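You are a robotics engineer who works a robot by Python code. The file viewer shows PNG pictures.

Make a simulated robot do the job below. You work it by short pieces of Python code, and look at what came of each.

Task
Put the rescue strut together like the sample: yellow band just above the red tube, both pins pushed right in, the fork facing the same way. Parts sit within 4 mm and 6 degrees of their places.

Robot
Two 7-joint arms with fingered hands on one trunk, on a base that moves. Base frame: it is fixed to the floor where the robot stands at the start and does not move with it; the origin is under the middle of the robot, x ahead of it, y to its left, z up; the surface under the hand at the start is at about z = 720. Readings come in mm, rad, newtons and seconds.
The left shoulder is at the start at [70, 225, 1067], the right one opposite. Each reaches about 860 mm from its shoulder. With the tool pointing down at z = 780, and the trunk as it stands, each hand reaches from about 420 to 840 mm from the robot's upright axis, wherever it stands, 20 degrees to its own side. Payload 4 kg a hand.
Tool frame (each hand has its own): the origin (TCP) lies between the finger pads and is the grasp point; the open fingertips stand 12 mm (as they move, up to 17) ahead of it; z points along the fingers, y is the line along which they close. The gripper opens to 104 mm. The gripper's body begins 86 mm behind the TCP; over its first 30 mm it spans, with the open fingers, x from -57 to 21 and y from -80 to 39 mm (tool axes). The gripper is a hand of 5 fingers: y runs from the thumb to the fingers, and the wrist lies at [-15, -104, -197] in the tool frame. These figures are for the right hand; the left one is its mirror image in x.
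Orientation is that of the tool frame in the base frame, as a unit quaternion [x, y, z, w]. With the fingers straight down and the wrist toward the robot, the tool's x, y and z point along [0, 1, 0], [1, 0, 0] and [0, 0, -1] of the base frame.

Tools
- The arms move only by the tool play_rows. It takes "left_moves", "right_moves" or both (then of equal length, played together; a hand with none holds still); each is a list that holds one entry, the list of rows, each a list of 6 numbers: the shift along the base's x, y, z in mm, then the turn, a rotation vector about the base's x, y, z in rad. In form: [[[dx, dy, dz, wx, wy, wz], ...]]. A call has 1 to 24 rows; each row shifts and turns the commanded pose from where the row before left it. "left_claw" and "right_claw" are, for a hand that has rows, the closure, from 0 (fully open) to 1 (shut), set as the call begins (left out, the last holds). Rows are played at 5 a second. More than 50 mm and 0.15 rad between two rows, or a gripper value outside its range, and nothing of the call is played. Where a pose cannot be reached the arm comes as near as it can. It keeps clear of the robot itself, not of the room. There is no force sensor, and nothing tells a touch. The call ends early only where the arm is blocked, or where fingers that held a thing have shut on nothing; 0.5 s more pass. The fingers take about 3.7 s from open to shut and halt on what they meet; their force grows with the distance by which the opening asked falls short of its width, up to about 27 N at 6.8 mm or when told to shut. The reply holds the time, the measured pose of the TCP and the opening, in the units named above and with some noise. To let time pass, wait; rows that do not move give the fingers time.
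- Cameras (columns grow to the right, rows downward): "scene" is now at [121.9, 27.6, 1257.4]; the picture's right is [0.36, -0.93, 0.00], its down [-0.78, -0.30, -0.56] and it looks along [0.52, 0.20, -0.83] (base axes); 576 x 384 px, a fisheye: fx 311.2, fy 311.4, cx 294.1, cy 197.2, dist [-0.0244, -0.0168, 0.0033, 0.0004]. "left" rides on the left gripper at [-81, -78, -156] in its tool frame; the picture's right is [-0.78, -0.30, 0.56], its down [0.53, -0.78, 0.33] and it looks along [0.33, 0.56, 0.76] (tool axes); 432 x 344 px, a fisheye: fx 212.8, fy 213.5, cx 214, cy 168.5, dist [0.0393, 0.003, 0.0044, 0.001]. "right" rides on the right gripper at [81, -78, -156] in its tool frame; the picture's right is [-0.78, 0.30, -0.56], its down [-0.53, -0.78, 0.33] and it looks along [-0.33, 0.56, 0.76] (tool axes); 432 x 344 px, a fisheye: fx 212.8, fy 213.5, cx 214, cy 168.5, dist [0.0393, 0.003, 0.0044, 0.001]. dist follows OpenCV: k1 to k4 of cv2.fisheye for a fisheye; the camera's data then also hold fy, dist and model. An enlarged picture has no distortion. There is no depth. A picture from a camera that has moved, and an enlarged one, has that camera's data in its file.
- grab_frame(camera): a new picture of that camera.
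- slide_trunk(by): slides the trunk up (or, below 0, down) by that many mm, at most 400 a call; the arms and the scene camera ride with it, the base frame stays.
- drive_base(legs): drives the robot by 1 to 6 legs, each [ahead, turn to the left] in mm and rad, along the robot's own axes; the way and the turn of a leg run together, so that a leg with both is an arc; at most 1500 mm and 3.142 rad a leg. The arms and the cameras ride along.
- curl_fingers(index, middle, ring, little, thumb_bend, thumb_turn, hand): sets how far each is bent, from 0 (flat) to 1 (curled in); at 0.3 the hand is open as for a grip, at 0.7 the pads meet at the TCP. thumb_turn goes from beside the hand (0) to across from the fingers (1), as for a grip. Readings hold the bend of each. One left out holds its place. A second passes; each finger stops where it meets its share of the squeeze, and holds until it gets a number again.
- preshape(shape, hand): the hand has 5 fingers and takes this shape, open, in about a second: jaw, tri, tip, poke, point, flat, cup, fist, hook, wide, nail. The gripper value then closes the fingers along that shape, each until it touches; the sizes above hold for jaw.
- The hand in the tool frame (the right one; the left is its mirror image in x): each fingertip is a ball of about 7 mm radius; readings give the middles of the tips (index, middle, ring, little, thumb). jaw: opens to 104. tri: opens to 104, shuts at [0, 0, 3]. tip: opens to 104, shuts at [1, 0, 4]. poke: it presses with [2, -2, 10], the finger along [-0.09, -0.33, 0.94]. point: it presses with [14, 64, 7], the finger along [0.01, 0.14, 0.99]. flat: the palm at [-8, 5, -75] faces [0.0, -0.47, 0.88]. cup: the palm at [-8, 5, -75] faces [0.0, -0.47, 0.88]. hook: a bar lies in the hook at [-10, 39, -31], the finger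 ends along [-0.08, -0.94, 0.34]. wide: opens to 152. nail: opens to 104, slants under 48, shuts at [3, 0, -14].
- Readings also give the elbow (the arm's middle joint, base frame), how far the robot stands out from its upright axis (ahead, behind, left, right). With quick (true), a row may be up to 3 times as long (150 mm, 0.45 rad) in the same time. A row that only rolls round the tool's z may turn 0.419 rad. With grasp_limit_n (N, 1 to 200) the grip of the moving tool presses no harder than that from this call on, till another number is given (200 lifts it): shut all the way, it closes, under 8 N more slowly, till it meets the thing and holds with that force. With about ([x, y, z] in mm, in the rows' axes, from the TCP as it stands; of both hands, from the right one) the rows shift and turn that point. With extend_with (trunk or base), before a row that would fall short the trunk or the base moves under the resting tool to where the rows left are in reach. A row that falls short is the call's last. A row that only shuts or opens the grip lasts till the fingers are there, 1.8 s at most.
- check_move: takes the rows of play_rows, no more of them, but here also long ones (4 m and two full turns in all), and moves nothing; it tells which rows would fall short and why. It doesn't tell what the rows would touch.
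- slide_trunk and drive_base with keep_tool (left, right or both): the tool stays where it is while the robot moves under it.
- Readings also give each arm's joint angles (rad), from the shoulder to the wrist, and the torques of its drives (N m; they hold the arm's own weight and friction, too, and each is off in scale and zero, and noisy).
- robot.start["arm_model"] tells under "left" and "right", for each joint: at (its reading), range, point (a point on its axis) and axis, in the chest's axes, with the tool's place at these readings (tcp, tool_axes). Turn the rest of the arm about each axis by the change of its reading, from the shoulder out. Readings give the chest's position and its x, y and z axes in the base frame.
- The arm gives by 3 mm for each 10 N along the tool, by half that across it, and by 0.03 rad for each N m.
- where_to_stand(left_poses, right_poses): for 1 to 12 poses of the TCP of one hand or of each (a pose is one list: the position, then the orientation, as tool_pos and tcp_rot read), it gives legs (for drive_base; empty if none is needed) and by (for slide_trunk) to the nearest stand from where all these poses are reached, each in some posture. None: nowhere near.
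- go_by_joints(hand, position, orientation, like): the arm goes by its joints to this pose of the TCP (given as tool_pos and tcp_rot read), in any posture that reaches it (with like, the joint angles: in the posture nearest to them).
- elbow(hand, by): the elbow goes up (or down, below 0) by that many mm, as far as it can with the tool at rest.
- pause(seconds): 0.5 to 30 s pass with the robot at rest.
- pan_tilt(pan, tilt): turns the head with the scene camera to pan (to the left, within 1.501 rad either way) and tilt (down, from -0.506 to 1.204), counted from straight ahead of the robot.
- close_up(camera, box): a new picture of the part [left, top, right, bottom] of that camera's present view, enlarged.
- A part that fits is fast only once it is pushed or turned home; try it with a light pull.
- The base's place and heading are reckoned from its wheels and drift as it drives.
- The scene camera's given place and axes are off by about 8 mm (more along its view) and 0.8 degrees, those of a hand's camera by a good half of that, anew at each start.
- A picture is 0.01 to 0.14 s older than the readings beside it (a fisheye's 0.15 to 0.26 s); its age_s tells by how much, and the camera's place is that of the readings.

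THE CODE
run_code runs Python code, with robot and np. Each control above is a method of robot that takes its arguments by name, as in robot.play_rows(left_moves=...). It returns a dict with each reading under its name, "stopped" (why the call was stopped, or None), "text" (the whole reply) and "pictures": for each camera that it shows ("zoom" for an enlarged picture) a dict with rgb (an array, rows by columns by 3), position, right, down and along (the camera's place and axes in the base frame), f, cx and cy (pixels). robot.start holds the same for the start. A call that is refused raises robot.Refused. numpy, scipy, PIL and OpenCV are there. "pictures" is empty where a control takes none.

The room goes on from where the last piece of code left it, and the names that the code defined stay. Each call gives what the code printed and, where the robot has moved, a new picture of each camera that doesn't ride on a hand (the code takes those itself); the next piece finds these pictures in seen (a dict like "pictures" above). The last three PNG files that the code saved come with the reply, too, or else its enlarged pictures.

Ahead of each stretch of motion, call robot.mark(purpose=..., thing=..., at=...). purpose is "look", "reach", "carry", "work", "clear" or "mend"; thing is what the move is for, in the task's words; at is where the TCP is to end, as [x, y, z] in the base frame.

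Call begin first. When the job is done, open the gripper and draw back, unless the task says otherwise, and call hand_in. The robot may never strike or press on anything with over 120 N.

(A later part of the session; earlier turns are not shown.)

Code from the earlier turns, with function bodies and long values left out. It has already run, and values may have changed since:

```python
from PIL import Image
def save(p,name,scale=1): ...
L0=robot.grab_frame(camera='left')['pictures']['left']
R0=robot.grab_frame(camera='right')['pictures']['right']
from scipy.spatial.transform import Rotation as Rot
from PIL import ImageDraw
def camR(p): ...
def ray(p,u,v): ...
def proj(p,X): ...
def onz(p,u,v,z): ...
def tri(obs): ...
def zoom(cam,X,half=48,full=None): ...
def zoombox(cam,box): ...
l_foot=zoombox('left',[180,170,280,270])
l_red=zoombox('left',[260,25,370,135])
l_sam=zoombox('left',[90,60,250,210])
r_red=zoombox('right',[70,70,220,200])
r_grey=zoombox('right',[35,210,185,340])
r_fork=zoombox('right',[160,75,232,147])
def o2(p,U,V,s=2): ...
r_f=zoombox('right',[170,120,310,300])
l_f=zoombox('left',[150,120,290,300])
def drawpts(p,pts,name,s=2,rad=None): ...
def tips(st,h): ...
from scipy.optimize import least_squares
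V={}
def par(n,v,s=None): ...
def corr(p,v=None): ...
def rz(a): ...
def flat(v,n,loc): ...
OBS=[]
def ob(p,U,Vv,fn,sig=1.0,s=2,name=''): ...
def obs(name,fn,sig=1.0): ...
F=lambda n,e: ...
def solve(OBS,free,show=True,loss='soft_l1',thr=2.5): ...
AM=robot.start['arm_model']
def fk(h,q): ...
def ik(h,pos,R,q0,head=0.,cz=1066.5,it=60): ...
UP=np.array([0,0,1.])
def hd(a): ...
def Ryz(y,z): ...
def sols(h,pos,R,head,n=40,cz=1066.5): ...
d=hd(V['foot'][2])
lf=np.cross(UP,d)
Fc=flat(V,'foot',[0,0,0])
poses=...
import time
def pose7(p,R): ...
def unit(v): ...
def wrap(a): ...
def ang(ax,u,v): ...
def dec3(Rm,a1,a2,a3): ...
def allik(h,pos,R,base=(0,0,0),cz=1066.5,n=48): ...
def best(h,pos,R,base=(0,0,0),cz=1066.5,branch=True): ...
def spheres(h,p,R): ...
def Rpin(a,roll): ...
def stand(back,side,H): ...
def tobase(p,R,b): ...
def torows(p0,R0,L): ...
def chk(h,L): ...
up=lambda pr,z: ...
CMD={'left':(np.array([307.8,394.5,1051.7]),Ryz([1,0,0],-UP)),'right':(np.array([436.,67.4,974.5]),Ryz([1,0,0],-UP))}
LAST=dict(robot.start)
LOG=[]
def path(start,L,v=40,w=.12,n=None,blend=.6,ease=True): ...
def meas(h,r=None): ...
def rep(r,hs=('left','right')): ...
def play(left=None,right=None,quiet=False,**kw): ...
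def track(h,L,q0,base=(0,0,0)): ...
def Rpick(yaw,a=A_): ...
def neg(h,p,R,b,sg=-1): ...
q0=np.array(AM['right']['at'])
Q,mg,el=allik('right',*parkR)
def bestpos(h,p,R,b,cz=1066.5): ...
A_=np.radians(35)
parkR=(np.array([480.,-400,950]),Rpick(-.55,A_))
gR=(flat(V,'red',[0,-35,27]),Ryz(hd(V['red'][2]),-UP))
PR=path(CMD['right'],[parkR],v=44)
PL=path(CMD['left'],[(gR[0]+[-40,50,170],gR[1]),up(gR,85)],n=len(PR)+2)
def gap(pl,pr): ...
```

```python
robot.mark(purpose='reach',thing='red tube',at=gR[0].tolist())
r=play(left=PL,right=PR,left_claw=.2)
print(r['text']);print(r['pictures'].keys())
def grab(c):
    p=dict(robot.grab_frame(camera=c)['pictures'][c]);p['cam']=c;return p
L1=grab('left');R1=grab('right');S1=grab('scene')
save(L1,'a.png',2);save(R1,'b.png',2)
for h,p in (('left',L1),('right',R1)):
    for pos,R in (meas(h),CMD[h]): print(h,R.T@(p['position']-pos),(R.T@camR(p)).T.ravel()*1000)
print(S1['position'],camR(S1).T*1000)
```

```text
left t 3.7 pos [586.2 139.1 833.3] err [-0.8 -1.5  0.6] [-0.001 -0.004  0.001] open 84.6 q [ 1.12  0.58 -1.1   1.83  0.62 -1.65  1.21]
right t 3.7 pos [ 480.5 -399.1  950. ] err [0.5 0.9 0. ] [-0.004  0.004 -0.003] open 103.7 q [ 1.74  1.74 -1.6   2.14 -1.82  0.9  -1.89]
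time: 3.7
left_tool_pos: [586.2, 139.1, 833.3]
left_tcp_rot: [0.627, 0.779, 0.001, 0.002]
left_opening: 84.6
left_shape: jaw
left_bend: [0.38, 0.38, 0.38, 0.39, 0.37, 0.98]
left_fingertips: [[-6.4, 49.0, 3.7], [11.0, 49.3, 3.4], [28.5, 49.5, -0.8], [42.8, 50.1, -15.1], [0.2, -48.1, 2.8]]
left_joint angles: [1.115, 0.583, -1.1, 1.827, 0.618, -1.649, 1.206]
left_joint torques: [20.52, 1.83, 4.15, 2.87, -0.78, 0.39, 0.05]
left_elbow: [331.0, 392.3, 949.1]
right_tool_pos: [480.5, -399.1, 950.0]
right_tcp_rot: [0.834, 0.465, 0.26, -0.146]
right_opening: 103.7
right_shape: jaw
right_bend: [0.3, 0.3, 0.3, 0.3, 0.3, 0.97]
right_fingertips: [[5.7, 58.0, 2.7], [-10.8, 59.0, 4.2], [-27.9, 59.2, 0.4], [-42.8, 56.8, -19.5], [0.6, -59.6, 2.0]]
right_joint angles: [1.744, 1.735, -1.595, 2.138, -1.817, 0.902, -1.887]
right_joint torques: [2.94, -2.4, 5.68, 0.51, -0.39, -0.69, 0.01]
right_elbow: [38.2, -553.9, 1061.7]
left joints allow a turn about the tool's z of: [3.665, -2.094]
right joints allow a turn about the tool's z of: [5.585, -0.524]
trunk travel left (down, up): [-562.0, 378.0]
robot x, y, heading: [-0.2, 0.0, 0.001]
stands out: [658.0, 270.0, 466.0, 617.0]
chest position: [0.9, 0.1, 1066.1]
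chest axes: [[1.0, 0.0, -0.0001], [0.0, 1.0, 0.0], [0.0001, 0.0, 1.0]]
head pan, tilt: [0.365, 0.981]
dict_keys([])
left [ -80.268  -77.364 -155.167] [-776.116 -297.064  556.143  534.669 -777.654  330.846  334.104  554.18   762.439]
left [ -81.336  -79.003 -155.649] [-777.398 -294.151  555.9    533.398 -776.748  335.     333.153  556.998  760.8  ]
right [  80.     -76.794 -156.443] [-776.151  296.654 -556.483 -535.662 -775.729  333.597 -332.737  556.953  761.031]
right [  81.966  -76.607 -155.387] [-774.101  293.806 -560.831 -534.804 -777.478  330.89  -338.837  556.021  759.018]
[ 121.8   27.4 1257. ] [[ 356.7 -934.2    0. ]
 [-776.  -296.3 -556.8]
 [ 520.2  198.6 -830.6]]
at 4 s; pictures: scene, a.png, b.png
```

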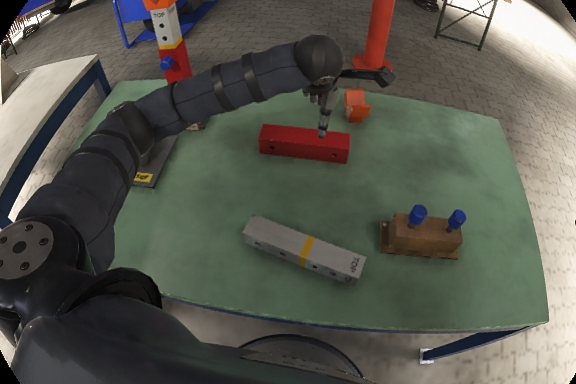

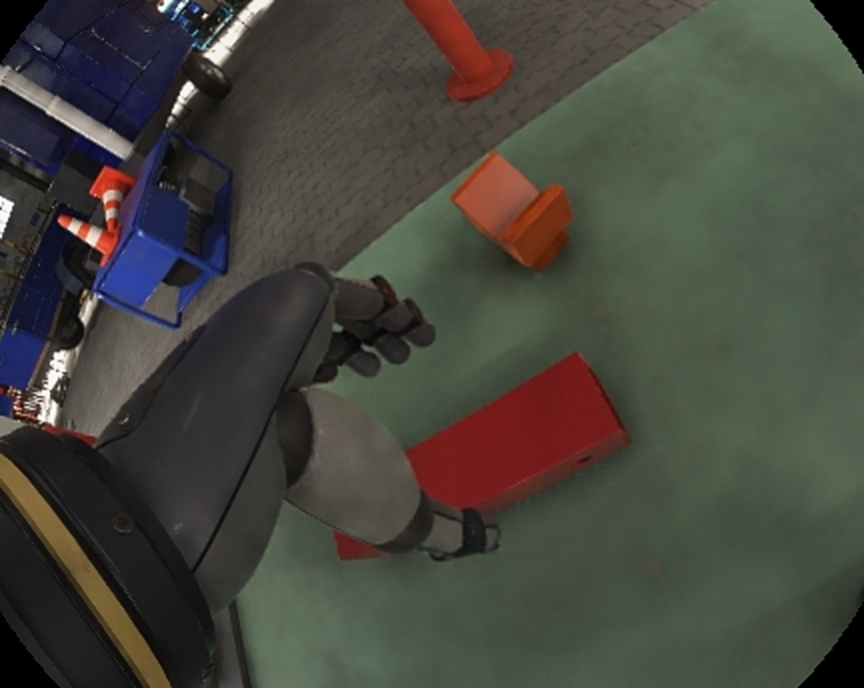

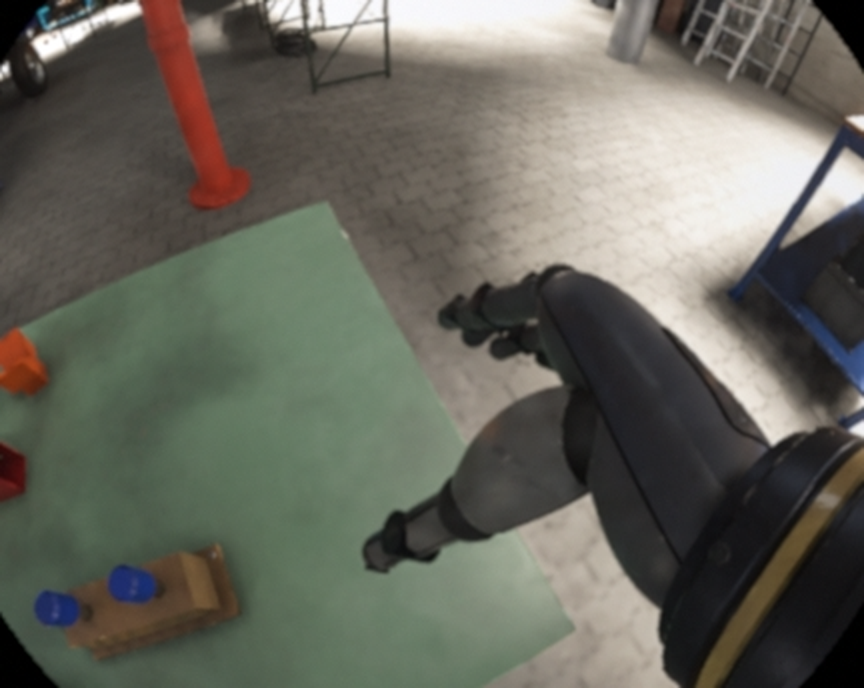

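```python
def box_edges(x0,x1,y0,y1,z0,z1):
    E=[]
    for y in (y0,y1):
        for z in (z0,z1): E.append(((x0,y,z),(x1,y,z)))
    for x in (x0,x1):
        for z in (z0,z1): E.append(((x,y0,z),(x,y1,z)))
        for y in (y0,y1): E.append(((x,y,z0),(x,y,z1)))
    return E
def overlay(p,segs,name,s=2,dots=(),col=(0,255,255),crop=None,gain=1.):
    im=Image.fromarray(np.clip(p['rgb']*float(gain),0,255).astype(np.uint8));im=im.resize((im.width*s,im.height*s),Image.LANCZOS);dr=ImageDraw.Draw(im);c=corr(p)
    for a,b in segs:
        for t in np.linspace(0,1,max(2,int(np.linalg.norm(np.array(a)-b)/4))):
            u,v=(proj(c,np.array(a)*(1-t)+np.array(b)*t)+.5)*s-.5
            if abs(u)<5000 and abs(v)<5000: dr.ellipse([u-1,v-1,u+1,v+1],fill=col)
    for q in dots:
        u,v=(np.array(q)+.5)*s-.5;dr.ellipse([u-1,v-1,u+1,v+1],fill=(255,255,0))
    if crop: im=im.crop(crop)
    im.save(name)
def fork_edges(v):
    E=box_edges(-v['fs'],v['fs'],-v['fs'],v['fs'],0,v['fh0'])
    pr=[(-v['fw'],v['fh0']),(-v['ft'],v['fh1']),(-v['fti'],v['fh1']),(0,v['fhv']),(v['fti'],v['fh1']),(v['ft'],v['fh1']),(v['fw'],v['fh0'])]
    for i,(x,z) in enumerate(pr):
        E.append(((x,-v['fd'],z),(x,v['fd'],z)));x2,z2=pr[(i+1)%7]
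        for y in (-v['fd'],v['fd']): E.append(((x,y,z),(x2,y,z2)))
    return E
def W_(n,E): return [(flat(V,n,a),flat(V,n,b)) for a,b in E]
def scene_edges():
    v=V
    return W_('red',box_edges(-v['rw'],v['rw'],-100,100,0,2*v['rw']))+W_('fork',fork_edges(v))+W_('rack',box_edges(-v['kw'],v['kw'],-v['kl'],v['kl'],v['kb'],v['kh']))
l1_red=zoombox('left',[160,150,325,300]);l1_fork=zoombox('left',[215,65,300,150]);r1_pins=zoombox('right',[10,250,130,344])
overlay(l1_red,scene_edges(),'a.png');overlay(l1_fork,scene_edges(),'b.png');overlay(r1_pins,scene_edges(),'c.png')
print(L1['position'],l1_red['position'])
```

```text
[527.1  44.3 988.3] [527.1  44.3 988.3]
at 4 s; pictures: a.png, b.png, c.png
```

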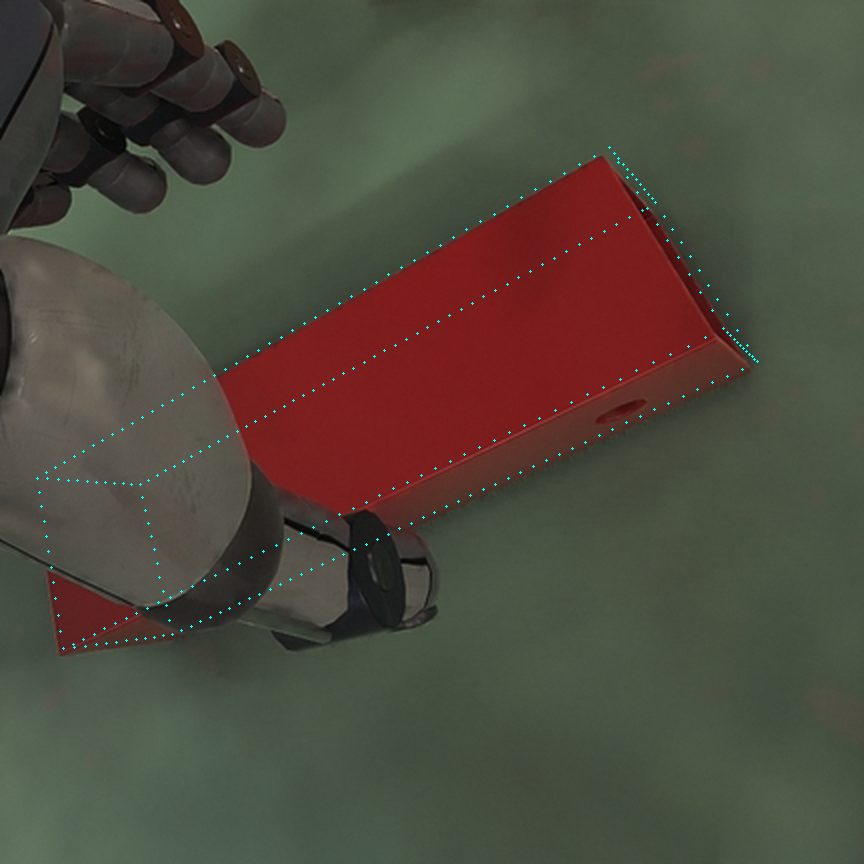

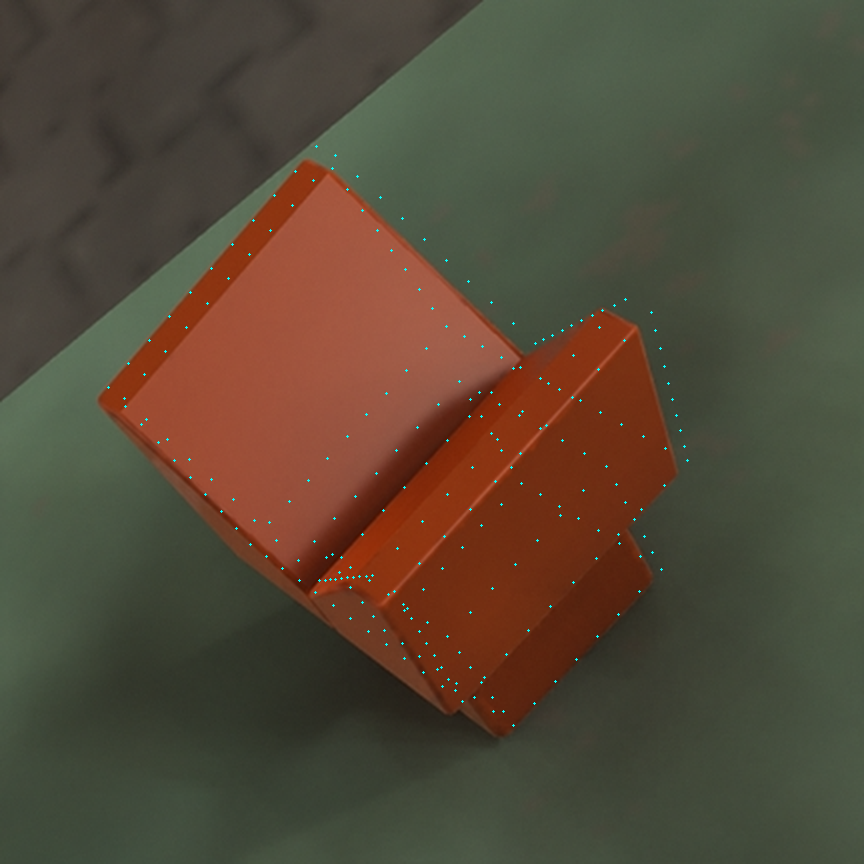

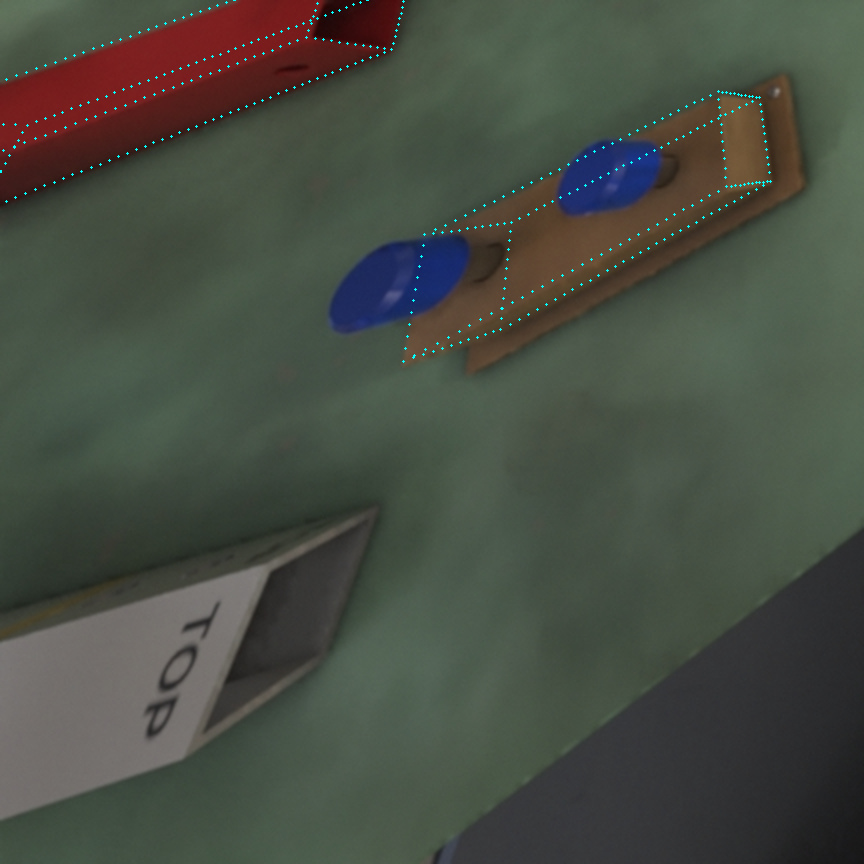

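```python
for uv,e in [((603,155),'rw,-rl,2*rw'),((715,338),'-rw,-rl,2*rw'),((752,369),'-rw,-rl,0'),((59,656),'-rw,rl,2*rw'),((622,412),'-rw,rh2-rl,rw')]: ob(l1_red,*uv,F('red',e),name=e)
for uv,e in [((97,400),'ft,fd,fh1'),((306,157),'ft,-fd,fh1'),((638,327),'-ft,-fd,fh1'),((383,608),'-ft,fd,fh1'),((679,473),'-fw,-fd,fh0'),((450,717),'-fw,fd,fh0'),((655,580),'-fs,-fs,0'),((501,741),'-fs,fs,0'),((331,170),'fti,-fd,fh1'),((607,309),'-fti,-fd,fh1'),((311,595),'0,fd,fhv')]: ob(l1_fork,*uv,F('fork',e),2,name=e)
for uv,n,e in [((379,506),'grey','gw,-gl,0'),((264,567),'grey','gw,-gl,2*gw'),((186,757),'grey','-gw,-gl,2*gw'),((324,662),'grey','-gw,-gl,0'),((403,364),'rack','-kw,kl,kh'),((726,189),'rack','-kw,-kl,kh'),((720,93),'rack','kw,-kl,kh'),((770,184),'rack','-kw,-kl,kb')]: ob(r1_pins,*uv,F(n,e),1.5,name=e)
T=tips(LAST,'left')
for i,uv in {0:(256,118),1:(201,155),2:(137,184),4:(398,570)}.items(): ob(l1_red,*uv,lambda v,X=T[i]:X,5,name='tip%d'%i)
s=solve(OBS,list(V))
```

```text
rms 0.7777632781141228
cam_scene [-6.354  8.721 -4.787  0.001  0.01  -0.002] +- [0.708 0.708 0.759 0.001 0.001 0.001]
cam_left [-4.16  -3.895  3.893  0.002  0.001 -0.003] +- [0.517 0.487 0.737 0.001 0.001 0.001]
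cam_right [-0.111 -2.894  0.072 -0.003 -0.003 -0.001] +- [0.756 0.751 0.75  0.002 0.002 0.001]
tz 721.9067 +- [0.586]
foot [414.615 547.201   0.216] +- [0.621 0.574 0.002]
pw 78.8929 +- [0.249]
pt 12.0502 +- [0.497]
so 30.016 +- [0.092]
si 25.5969 +- [0.103]
sh 72.2109 +- [0.548]
hh 42.9562 +- [0.683]
red [577.777 175.091   0.213] +- [0.498 0.453 0.001]
rw 24.5799 +- [0.066]
rl 99.7778 +- [0.089]
rh1 29.7647 +- [0.267]
rh2 29.8035 +- [0.239]
grey [332.612  90.617  -0.051] +- [0.522 0.444 0.001]
gw 21.2895 +- [0.069]
gl 109.9458 +- [0.084]
gh [ 79.955  30.074 -29.875 -64.84 ] +- [0.333 0.318 0.245 0.231]
gb [ -1.153 -13.101] +- [0.241 0.231]
sam [619.711 530.977   0.222] +- [0.75  0.68  0.004]
samg 211.4324 +- [0.452]
fork [735.675  92.448   0.497] +- [0.621 0.523 0.003]
fw 27.5212 +- [0.262]
fd 23.6657 +- [0.11]
ft 35.5786 +- [0.171]
fti 29.5578 +- [0.329]
fs 17.3081 +- [0.23]
fh0 29.9128 +- [0.439]
fh1 69.156 +- [0.366]
fhv 41.3639 +- [0.474]
rack [ 439.013 -123.81     0.225] +- [0.669 0.478 0.002]
kl 69.5756 +- [0.142]
kw 24.8545 +- [0.175]
kh 56.4125 +- [0.47]
kp 35.0 +- [10.]
ph 110.1023 +- [0.749]
lab_FR [383.647 474.385] +- [0.62  0.552]
lab_NR [360.472 469.352] +- [0.613 0.547]
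kb 7.4326 +- [0.748]
pin1 [430.574 -85.011  -0.   ] +- [0.798 0.551 1.   ]
pin2 [ 447.851 -163.28     0.   ] +- [0.806 0.59  1.   ]
 big 29 sock_BNR left [2.2 2.9]
 big 32 pl_NR scene [-3.6 -0.8]
 big 124 tip4 right [ 1.7 -3.4]
at 4 s; pictures: none, as the robot has not moved
```

```python
gR=(flat(V,'red',[0,-35,27]),Ryz(hd(V['red'][2]),-UP))
robot.mark(purpose='reach',thing='red tube',at=gR[0].tolist())
r=play(left=path(CMD['left'],[gR],v=30))
r=play(left=[gR],left_claw=1.0)
print(r['left_fingertips'],r['left_bend'],r['left_joint torques'])
l2=zoombox('left',[150,110,380,340]);overlay(l2,scene_edges(),'a.png')
s2=zoombox('scene',[250,80,380,180]);overlay(s2,scene_edges(),'b.png')
```

```text
left t 5.2 pos [584.6 140.3 748.9] err [-0.6 -0.6 -0. ] [-0.001 -0.004  0.002] open 84.6 q [ 0.99  0.59 -1.18  1.77  0.49 -1.49  1.26]
left t 7.7 pos [584.5 140.3 748.9] err [-0.7 -0.6 -0. ] [-0.001 -0.004 -0.   ] open 37.8 q [ 0.99  0.59 -1.18  1.77  0.49 -1.49  1.25]
[[-5.7, 26.9, 3.5], [10.9, 27.1, 3.9], [27.6, 26.5, 0.1], [43.6, 27.9, -11.7], [-1.3, -32.1, 3.6]] [0.55, 0.54, 0.55, 0.56, 0.55, 1.0] [21.04, 2.39, 4.24, 3.3, -0.73, 0.31, 0.03]
at 8 s; pictures: scene, a.png, b.png
```

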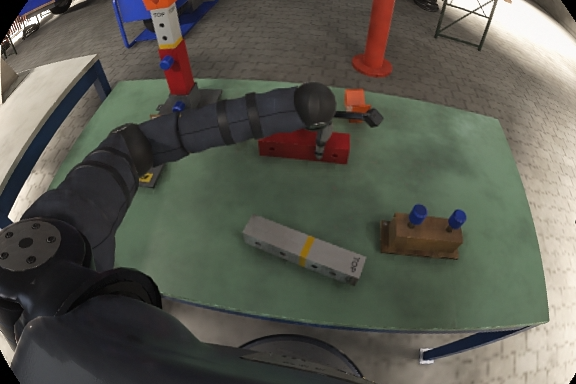

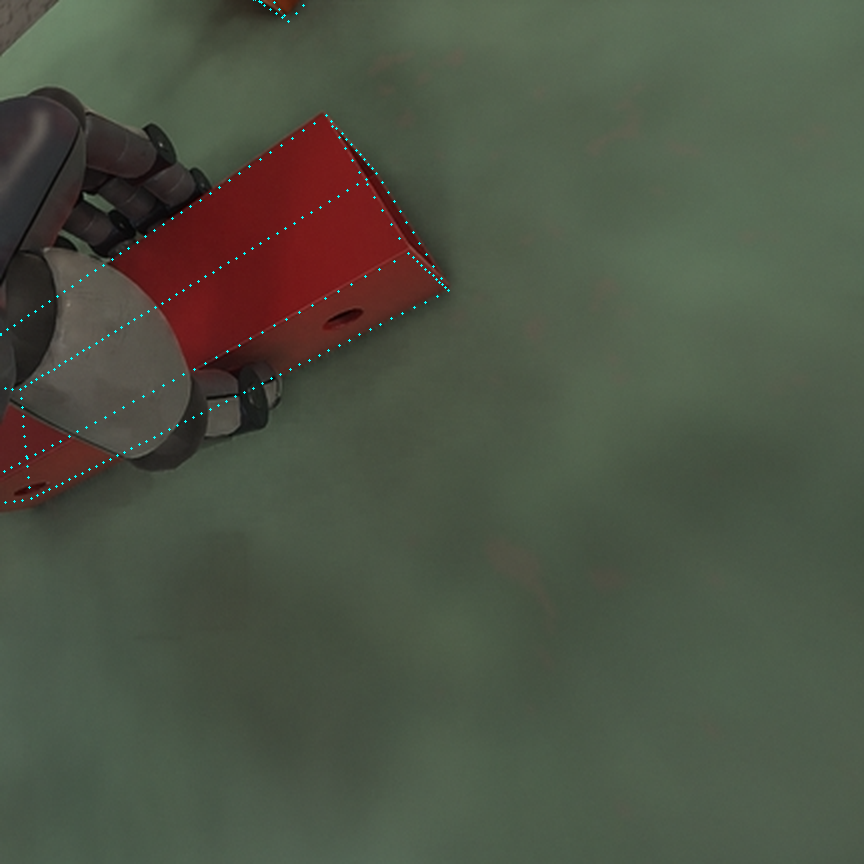

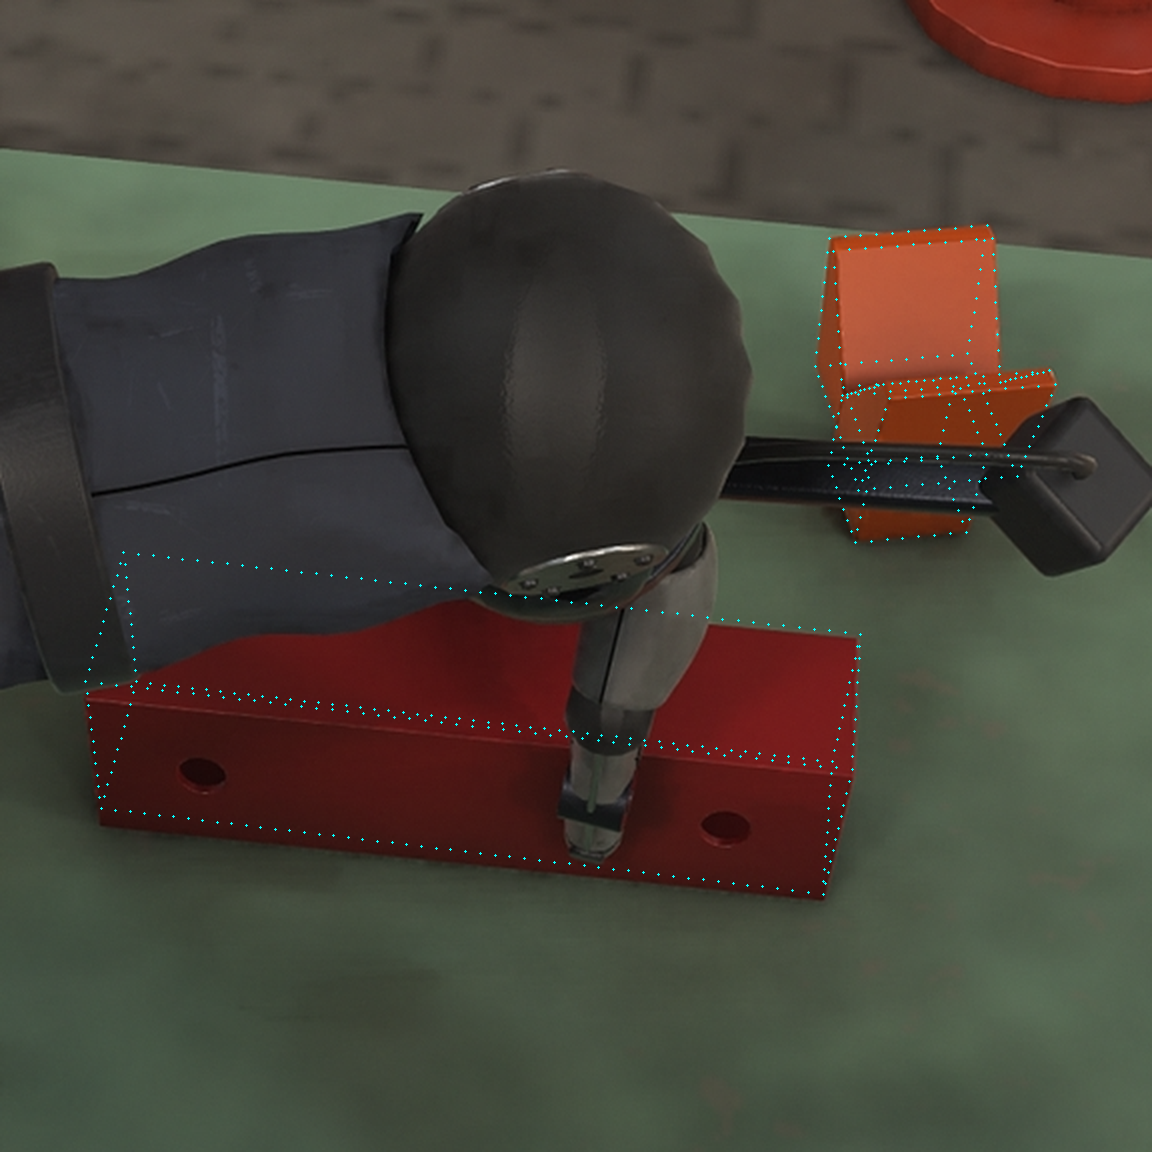

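```python
print('cart leg',onz(corr(R1),368,148,0),onz(corr(R1),423,212,0))
B2=stand(70,260,.38)
carry=tobase(flat(V,'foot',[-40,0,275]),Ryz(d,-lf),B2);print(B2,carry[0])
PL=path(CMD['left'],[up(gR,45),carry],v=35,w=.125)
t=chk('left',PL);print(t)
for (p,R),(q,e,el) in list(zip(PL,track('left',PL,LAST['left_joint angles'])))[::3]: print(p.round(),(p+R@[135,0,0]).round(),q.round(2),el.round())
if 'every row' in t:
    robot.mark(purpose='carry',thing='red tube',at=flat(V,'foot',[0,0,147]).tolist())
    r=play(left=PL)
    print(r['left_fingertips'],r['left_elbow'],r['left_joint torques'])
    L3=grab('left');save(L3,'a.png',2)
```

```text
cart leg [ 1063.755 -1911.627     0.   ] [  378.734 -2075.082     0.   ]
(np.float64(-124.64484972777456), np.float64(238.6706128461158), 0.38) [575.766  93.011 996.907]
every row is in reach
left fingertips at the last pose, as now bent (base frame): [[602.0, 84.0, 1003.0], [602.0, 84.0, 986.0], [603.0, 88.0, 969.0], [606.0, 99.0, 954.0], [544.0, 94.0, 998.0]]
[585. 141. 762.] [557. 273. 762.] [ 1.01  0.59 -1.17  1.78  0.52 -1.52  1.24] [314. 394. 921.]
[584. 134. 823.] [561. 264. 793.] [ 1.02  0.68 -1.01  1.86  0.72 -1.43  1.22] [303. 419. 935.]
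[582. 123. 870.] [568. 235. 795.] [ 0.93  0.78 -0.83  1.88  1.   -1.17  1.16] [274. 447. 931.]
[580. 112. 916.] [573. 191. 807.] [ 0.82  0.82 -0.67  1.83  1.32 -0.93  1.03] [253. 457. 918.]
[577. 101. 963.] [576. 136. 833.] [ 0.71  0.76 -0.53  1.76  1.67 -0.78  0.83] [243. 445. 891.]
[576.  93. 997.] [576.  93. 862.] [ 0.63  0.65 -0.41  1.71  1.9  -0.75  0.68] [242. 418. 861.]
left t 11.4 pos [576.   93.3 995.5] err [ 0.2  0.3 -1.4] [0.    0.004 0.004] open 36.1 q [ 0.62  0.64 -0.4   1.72  1.87 -0.76  0.7 ]
[[-6.6, 26.2, 3.8], [11.1, 26.2, 3.9], [27.7, 25.9, 0.5], [41.8, 19.6, -12.2], [-0.3, -32.7, 2.9]] [243.8, 412.7, 858.1] [19.95, 5.59, 3.98, 5.69, 1.12, 1.66, 0.07]
at 11 s; pictures: scene, a.png
```

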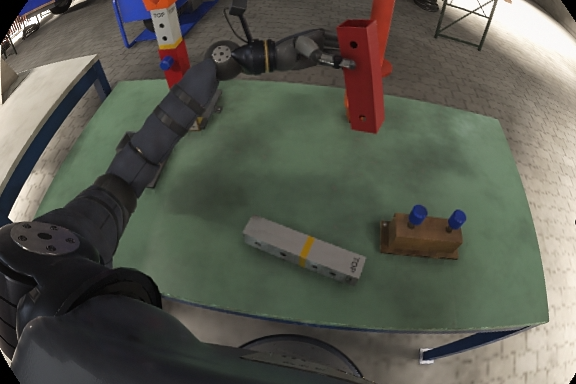

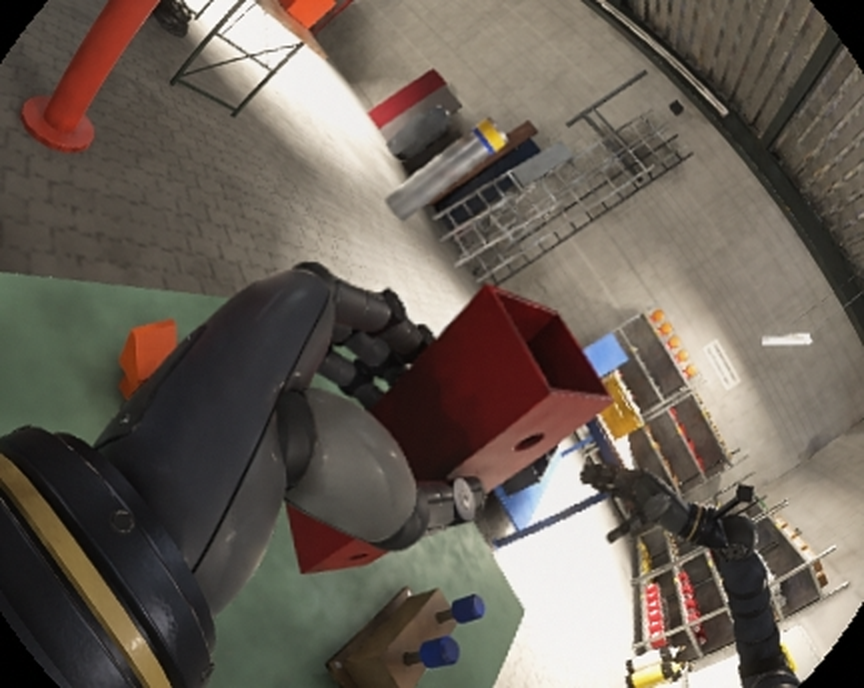

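```python
CT={}
Rc=np.mean([Ryz([1,0,0],-UP).T@camR(L0),np.diag([-1,1,1])@Ryz([1,0,0],-UP).T@camR(R0)@np.diag([-1,1,1]),meas('left',LOG[0])[1].T@camR(L1),np.diag([-1,1,1])@meas('right',LOG[0])[1].T@camR(R1)@np.diag([-1,1,1]),meas('left')[1].T@camR(L3)],axis=0)
Rc=Rot.from_matrix(Rc).as_matrix();print(Rc.T*1000)
CT['left']=(np.array([-80.9,-77.7,-155.7]),Rc);CT['right']=(np.array([80.9,-77.7,-155.7]),np.diag([-1,1,1])@Rc@np.diag([-1,1,1]))
def toolof(p):
    t,Rc=CT[p['cam']];R=Rot.from_matrix(camR(p)@Rc.T).as_matrix();return p['position']-R@t,R
print(toolof(L3)[0],meas('left')[0])
# tube frame: origin at its middle, x along the holes, z toward its top
RT0=np.array([[0,1,0],[0,0,-1],[-1,0,0]],float).T
def inhand(v,n,tool,loc,R0=RT0):
    q=v[n];return tool[0]+tool[1]@(q[:3]+Rot.from_rotvec(q[3:]).as_matrix()@R0@np.array(loc,float))
def H(n,tool,e,R0=RT0): return lambda v,c=compile(e,'','eval'):inhand(v,n,tool,eval(c,{},v),R0)
par('redh',[35,-2,2.5,0,0,0],[20,20,20,.4,.4,.4])
T3=toolof(L3)
l3=zoombox('left',[135,125,315,305]);s3=zoombox('scene',[295,10,425,140])
def held_edges(n,tool,w,l): return [(inhand(V,n,tool,a),inhand(V,n,tool,b)) for a,b in box_edges(-w,w,-w,w,-l,l)]
overlay(l3,held_edges('redh',T3,V['rw'],100),'a.png',gain=1.3);overlay(s3,held_edges('redh',T3,V['rw'],100),'b.png',gain=1.3)
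```

```text
[[-775.952 -296.136  556.958]
 [ 534.952 -776.806  332.263]
 [ 334.254  555.766  761.183]]
[576.422  92.255 997.685] [576.   93.3 995.5]
at 11 s; pictures: a.png, b.png
```

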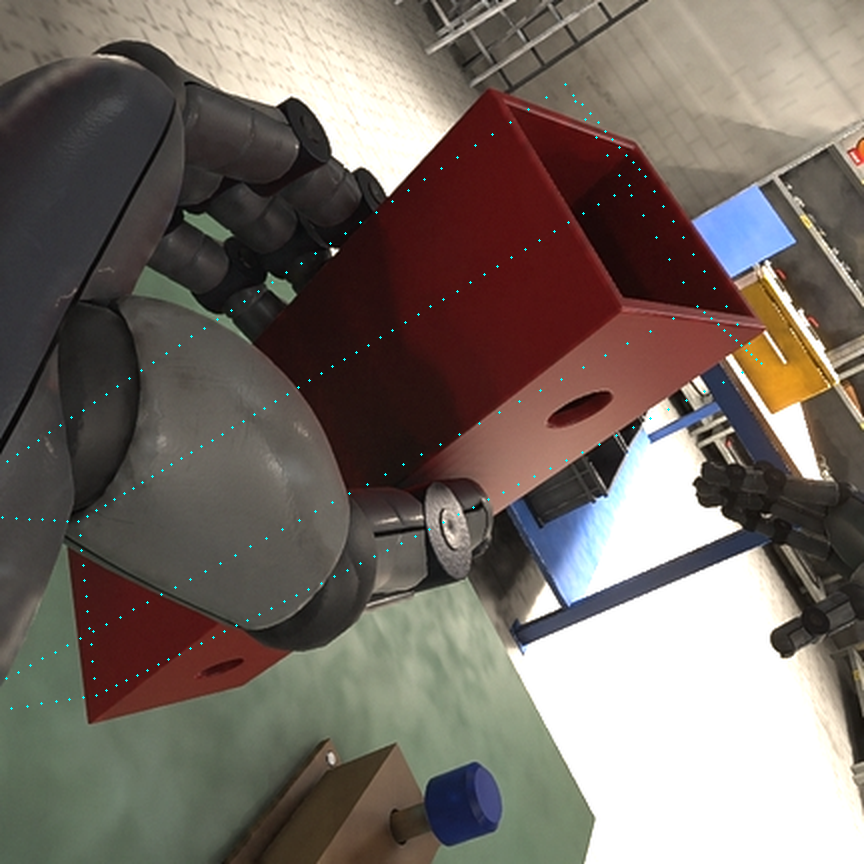

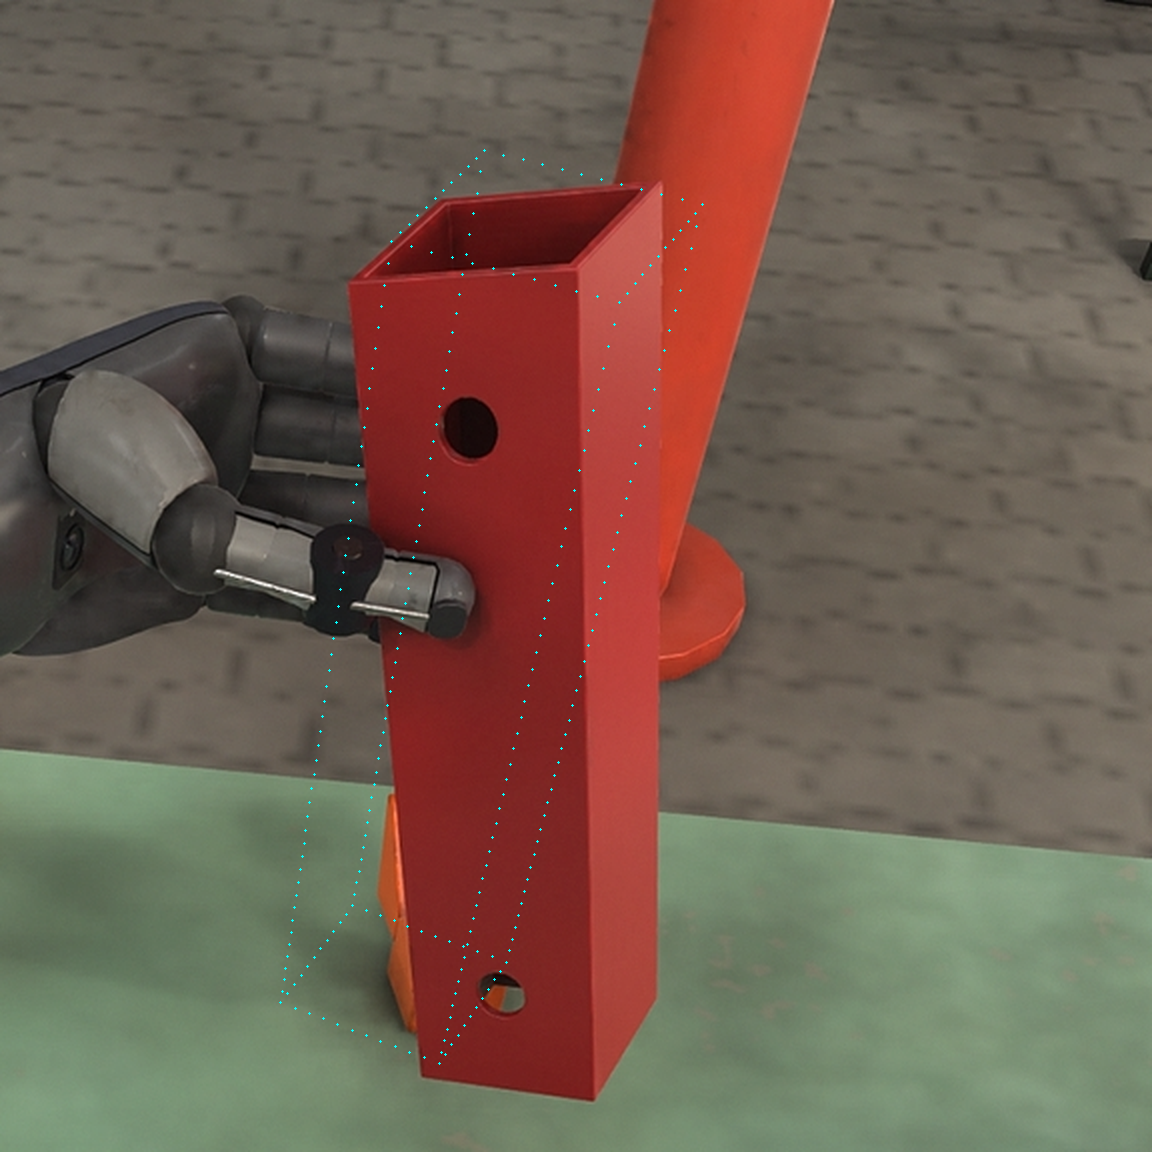

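```python
N0=len(OBS)
for uv,e in [((492,88),'rw,rw,rl'),((622,303),'-rw,rw,rl'),((768,328),'-rw,-rw,rl'),((636,143),'rw,-rw,rl'),((89,724),'-rw,rw,-rl'),((243,685),'-rw,-rw,-rl'),((580,409),'-rw,0,rl-30'),((221,669),'-rw,0,30-rl')]: ob(l3,*uv,H('redh',T3,e),name=e)
s=solve(OBS[N0:],['redh'])
N1=len(OBS)
for uv,e in [((445,199),'rw,rw,rl'),((348,283),'-rw,rw,rl'),((578,268),'-rw,-rw,rl'),((662,181),'rw,-rw,rl'),((422,1076),'-rw,rw,-rl'),((596,1102),'-rw,-rw,-rl'),((657,998),'rw,-rw,-rl'),((469,430),'-rw,0,rl-30'),((502,994),'-rw,0,30-rl')]: ob(s3,*uv,H('redh',T3,e),name=e)
s=solve(OBS[N1:],['redh'])
s=solve(OBS[N0:],['redh'])
par('ri',22.5,2)
for uv,e in [((454,205),'ri,ri,rl'),((366,277),'-ri,ri,rl'),((572,263),'-ri,-ri,rl'),((647,187),'ri,-ri,rl')]: ob(s3,*uv,H('redh',T3,e),2,name=e)
s=solve(OBS,list(V),show=False)
for k in ('cam_scene','cam_left','cam_right','tz','redh','rw','ri','rl','gw','si','so','foot'): print(k,np.round(V[k],4))
print(np.sqrt(np.mean(s.fun**2)))
```

```text
rms 0.7614362473262012
redh [33.379 -4.119 19.735  0.005 -0.284 -0.044] +- [0.158 0.168 0.358 0.004 0.002 0.002]
rms 0.7184316812402147
redh [34.908 -3.861 21.003  0.003 -0.28  -0.031] +- [0.416 0.706 0.211 0.004 0.002 0.003]
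rms 2.314988631839792
redh [34.289 -3.96  20.88   0.001 -0.283 -0.043] +- [0.126 0.12  0.113 0.003 0.001 0.001]
 big 0 rw,rw,rl left [-0.6  4.1]
 big 1 -rw,rw,rl left [-1.4  6.3]
 big 2 -rw,-rw,rl left [-3.2  2.9]
 big 3 rw,-rw,rl left [-0.8  3.2]
 big 8 rw,rw,rl scene [-1.2 -2.5]
 big 9 -rw,rw,rl scene [ 2.1 -5.8]
 big 10 -rw,-rw,rl scene [ 0.2 -6.2]
 big 11 rw,-rw,rl scene [ 0.5 -3.4]
 big 15 -rw,0,rl-30 scene [ 0.7 -3.5]
cam_scene [-7.916  7.436 -5.006 -0.     0.011 -0.001]
cam_left [-4.896 -2.857  4.331  0.004  0.001 -0.002]
cam_right [-0.154 -3.594 -0.277 -0.004 -0.004 -0.   ]
tz 722.4618
redh [34.535 -3.927 19.935  0.004 -0.283 -0.041]
rw 24.6059
ri 22.1155
rl 99.6252
gw 21.2956
si 25.5765
so 29.9942
foot [414.888 547.942   0.215]
0.8271758591767933
at 11 s; pictures: none, as the robot has not moved
```

```python
def corr(p,v=None):
    v=v or V;c=v['cam_'+p['cam']];R=camR(p)
    if 'shot' in p: c=c+v[p['shot']]
    q=dict(p);pos=p['position']+R@c[:3];R=R@Rot.from_rotvec(c[3:]).as_matrix()
    if 'odo' in p:
        o=v[p['odo']];Rz=rz(o[2]);pos=Rz@pos+[o[0],o[1],0];R=Rz@R
    q['position']=pos;q['right'],q['down'],q['along']=R.T
    return q
def shot(n,*ps):
    par(n,[0]*6,[.65]*3+[.002]*3)
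    for p in ps:p['shot']=n
shot('shL0',l_foot,l_red,l_sam,l_f);shot('shR0',r_red,r_grey,r_fork,r_f);shot('shL1',l1_red,l1_fork);shot('shR1',r1_pins);shot('shL3',l3)
t0=time.time();s=solve(OBS,list(V),show=False);print(time.time()-t0)
for k in ('cam_scene','cam_left','cam_right','shL0','shR0','shL1','shR1','shL3','tz','redh','rw','ri','rl','gw','si','so','foot'): print(k,np.round(V[k],4))
print(np.sqrt(np.mean(s.fun**2)))
def tool_for(n,pos,Rw,R0=RT0,q=None):
    q=V[n] if q is None else q
    R=Rw@(Rot.from_rotvec(q[3:]).as_matrix()@R0).T;return pos-R@q[:3],R
def legs_path(b,legs,n=12):
    x,y,h=b;out=[]
    for s_,t_ in legs:
        for i in range(n):
            x+=s_/n*np.cos(h+t_/n/2);y+=s_/n*np.sin(h+t_/n/2);h+=t_/n;out.append((x,y,h))
    return out
f=lambda u:np.array(legs_path((0,0,0),[[-90,u[0]],[u[1],0],[0,B2[2]-u[0]]])[-1][:2])-B2[:2]
u=least_squares(f,[-1.1,-200]).x;legs=[[-90.,float(u[0])],[float(u[1]),0.],[0.,float(B2[2]-u[0])]];print(legs)
def segd(a,b,p): t=np.clip((p-a)@(b-a)/((b-a)@(b-a)),0,1);return np.linalg.norm(a+t*(b-a)-p)
def armpts(h,q): return fk(h,q)[2][[1,3,5]]+[0,0,1066.5]
carry2=tobase(*tool_for('redh',flat(V,'foot',[-40,0,240]),rz(V['foot'][2])),B2)
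q2=track('left',path(CMD['left'],[carry2]),LAST['left_joint angles'])[-1][0]
for q in (LAST['left_joint angles'],q2):
    Ap=armpts('left',q);print(Ap.round())
    for nm,X in (('pin1',flat(V,'pin1',[0,0,110])),('pin2',flat(V,'pin2',[0,0,110])),('foot',flat(V,'foot',[0,0,72])),('sam',flat(V,'sam',[0,0,280]))):
        ds=[]
        for b in legs_path((0,0,0),legs):
            W=Ap@rz(b[2]).T+[b[0],b[1],0];ds.append(min(segd(W[0],W[1],X),segd(W[1],W[2],X)))
        print(nm,round(min(ds)))
```

```text
1.9605937004089355
cam_scene [-6.116  8.202 -4.913  0.001  0.01  -0.002]
cam_left [-5.51  -3.107  4.756  0.006  0.003 -0.002]
cam_right [ 0.762 -3.098  0.366 -0.003 -0.003  0.   ]
shL0 [-0.366  0.413 -0.167 -0.001 -0.    -0.002]
shR0 [ 0.033 -0.045  0.012 -0.    -0.001 -0.002]
shL1 [ 0.604 -0.741 -0.42   0.     0.001 -0.001]
shR1 [-0.007 -0.053 -0.009 -0.     0.001  0.002]
shL3 [-0.358  0.153  0.683  0.002 -0.001  0.003]
tz 721.3033
redh [35.505 -2.166 20.649  0.003 -0.283 -0.037]
rw 24.675
ri 22.1521
rl 99.8873
gw 21.3494
si 25.6635
so 30.1233
foot [415.658 548.635   0.217]
0.7153443407754129
[[-90.0, -1.2765935138137885], [-197.05712499582384, 0.0], [0.0, 1.6565935138137884]]
[[  70.  225. 1067.]
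 [ 242.  414.  857.]
 [ 504.  303.  982.]]
pin1 47
pin2 87
foot 159
sam 215
[[  70.  225. 1067.]
 [ 259.  438.  900.]
 [ 507.  312. 1038.]]
pin1 70
pin2 107
foot 160
sam 210
at 11 s; pictures: none, as the robot has not moved
```

```python
f=lambda u:np.array(legs_path((0,0,0),[[0,-.8],[u[0],0],[0,B2[2]+.8],[u[1],0]])[-1][:2])-B2[:2]
u=least_squares(f,[-280,80]).x;legs=[[0.,-.8],[float(u[0]),0.],[0.,float(B2[2]+.8)],[float(u[1]),0.]];print(legs)
Ap=armpts('left',LAST['left_joint angles']);ok=True
for nm,X in (('pin1',flat(V,'pin1',[0,0,110])),('pin2',flat(V,'pin2',[0,0,110])),('foot',flat(V,'foot',[0,0,72])),('sam',flat(V,'sam',[0,0,280]))):
    ds=[]
    for b in legs_path((0,0,0),legs):
        W=Ap@rz(b[2]).T+[b[0],b[1],0];ds.append(min(segd(W[0],W[1],X),segd(W[1],W[2],X)))
    print(nm,round(min(ds)));ok&=min(ds)>140
if ok:
    robot.mark(purpose='carry',thing='red tube',at=flat(V,'foot',[0,10,152]).tolist())
    r=robot.drive_base(legs=legs[:1]);rep(r,());print(r['robot x, y, heading'],r['stands out'],r['time'])
    save(grab('left'),'a.png',2);save(grab('right'),'b.png',2)
```

```text
[[0.0, -0.8], [-289.7215465588873, 0.0], [0.0, 1.1800000000000002], [83.13668104127824, 0.0]]
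pin1 140
pin2 172
foot 218
sam 281
[0.8, -0.5, -0.781] [643.0, 270.0, 492.0, 617.0] 14.1
at 14 s; pictures: scene, a.png, b.png
```

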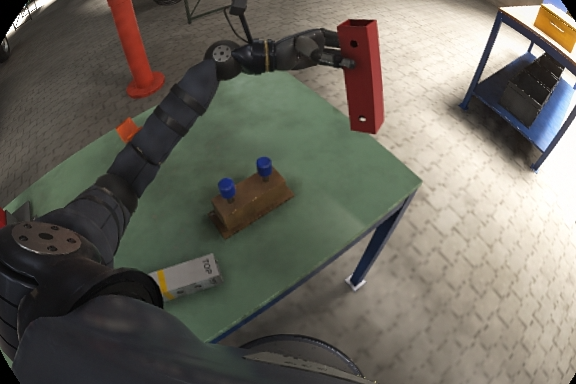

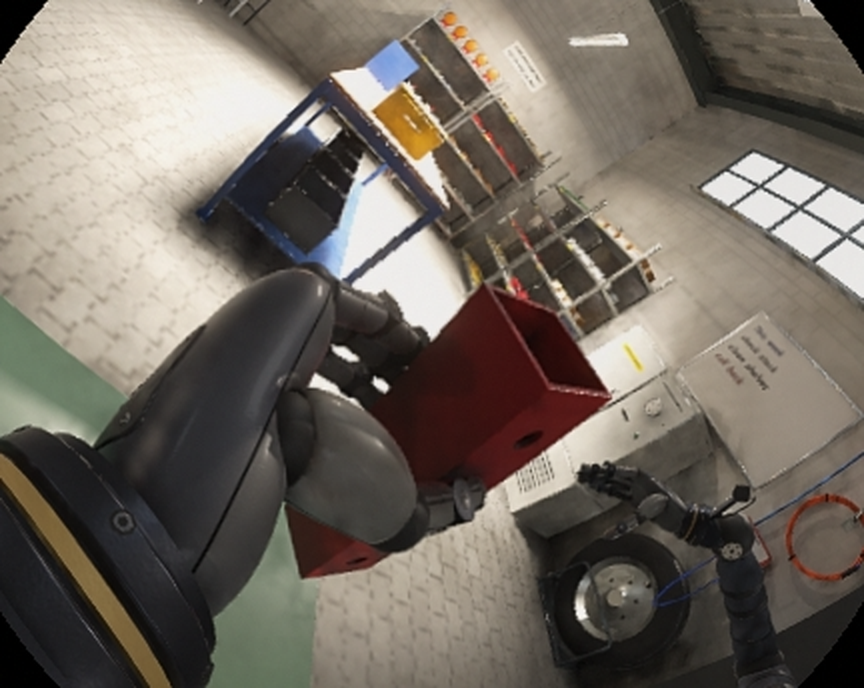

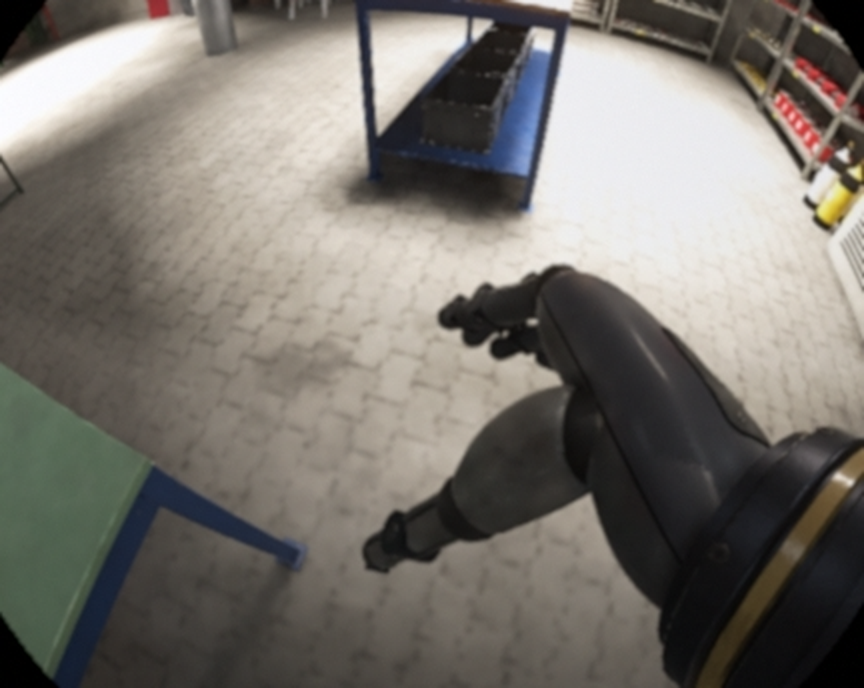

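```python
b0=tuple(LAST['robot x, y, heading'])
f=lambda u:np.array(legs_path(b0,[[u[0],0],[0,B2[2]-b0[2]],[u[1],0]])[-1][:2])-B2[:2]
u=least_squares(f,[-280,80]).x;legs=[[float(u[0]),0.],[0.,float(B2[2]-b0[2])],[float(u[1]),0.]];print(legs)
r=robot.drive_base(legs=legs);rep(r,());print(r['text'])
L4=grab('left');R4=grab('right');S4=grab('scene')
save(L4,'a.png',2);save(R4,'b.png',2)
```

```text
[[-292.8900673391466, 0.0], [0.0, 1.161], [88.91108102746759, 0.0]]
time: 19.8
left_tool_pos: [371.4, 537.7, 999.1]
left_tcp_rot: [0.447, 0.548, -0.447, 0.548]
left_opening: 36.5
left_shape: jaw
left_bend: [0.55, 0.55, 0.56, 0.62, 0.55, 1.0]
left_fingertips: [[-4.7, 26.9, 4.0], [12.1, 25.8, 3.9], [28.4, 26.7, -0.3], [41.7, 20.0, -12.5], [-0.3, -32.7, 2.9]]
left_joint angles: [0.62, 0.634, -0.391, 1.712, 1.876, -0.77, 0.688]
left_joint torques: [19.7, 5.41, 3.9, 5.48, 1.04, 1.62, 0.09]
left_elbow: [-54.4, 716.0, 858.3]
right_tool_pos: [460.3, 44.1, 951.8]
right_tcp_rot: [0.734, 0.61, 0.23, -0.191]
right_opening: 103.7
right_shape: jaw
right_bend: [0.3, 0.3, 0.3, 0.3, 0.3, 0.97]
right_fingertips: [[5.7, 58.0, 2.7], [-10.8, 59.0, 4.2], [-27.9, 59.2, 0.4], [-42.8, 56.8, -19.5], [0.6, -59.6, 2.0]]
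right_joint angles: [1.738, 1.735, -1.59, 2.136, -1.813, 0.902, -1.888]
right_joint torques: [3.49, -1.7, 5.77, 0.63, -0.45, -0.82, 0.05]
right_elbow: [107.0, -258.4, 1059.5]
trunk travel left (down, up): [-562.0, 378.0]
robot x, y, heading: [-134.4, 245.1, 0.367]
stands out: [641.0, 270.0, 492.0, 617.0]
chest position: [-132.8, 243.0, 1065.6]
chest axes: [[0.9326, 0.3608, 0.0016], [-0.3608, 0.9326, 0.0], [-0.0015, -0.0006, 1.0]]
head pan, tilt: [0.365, 0.981]
at 20 s; pictures: scene, a.png, b.png
```

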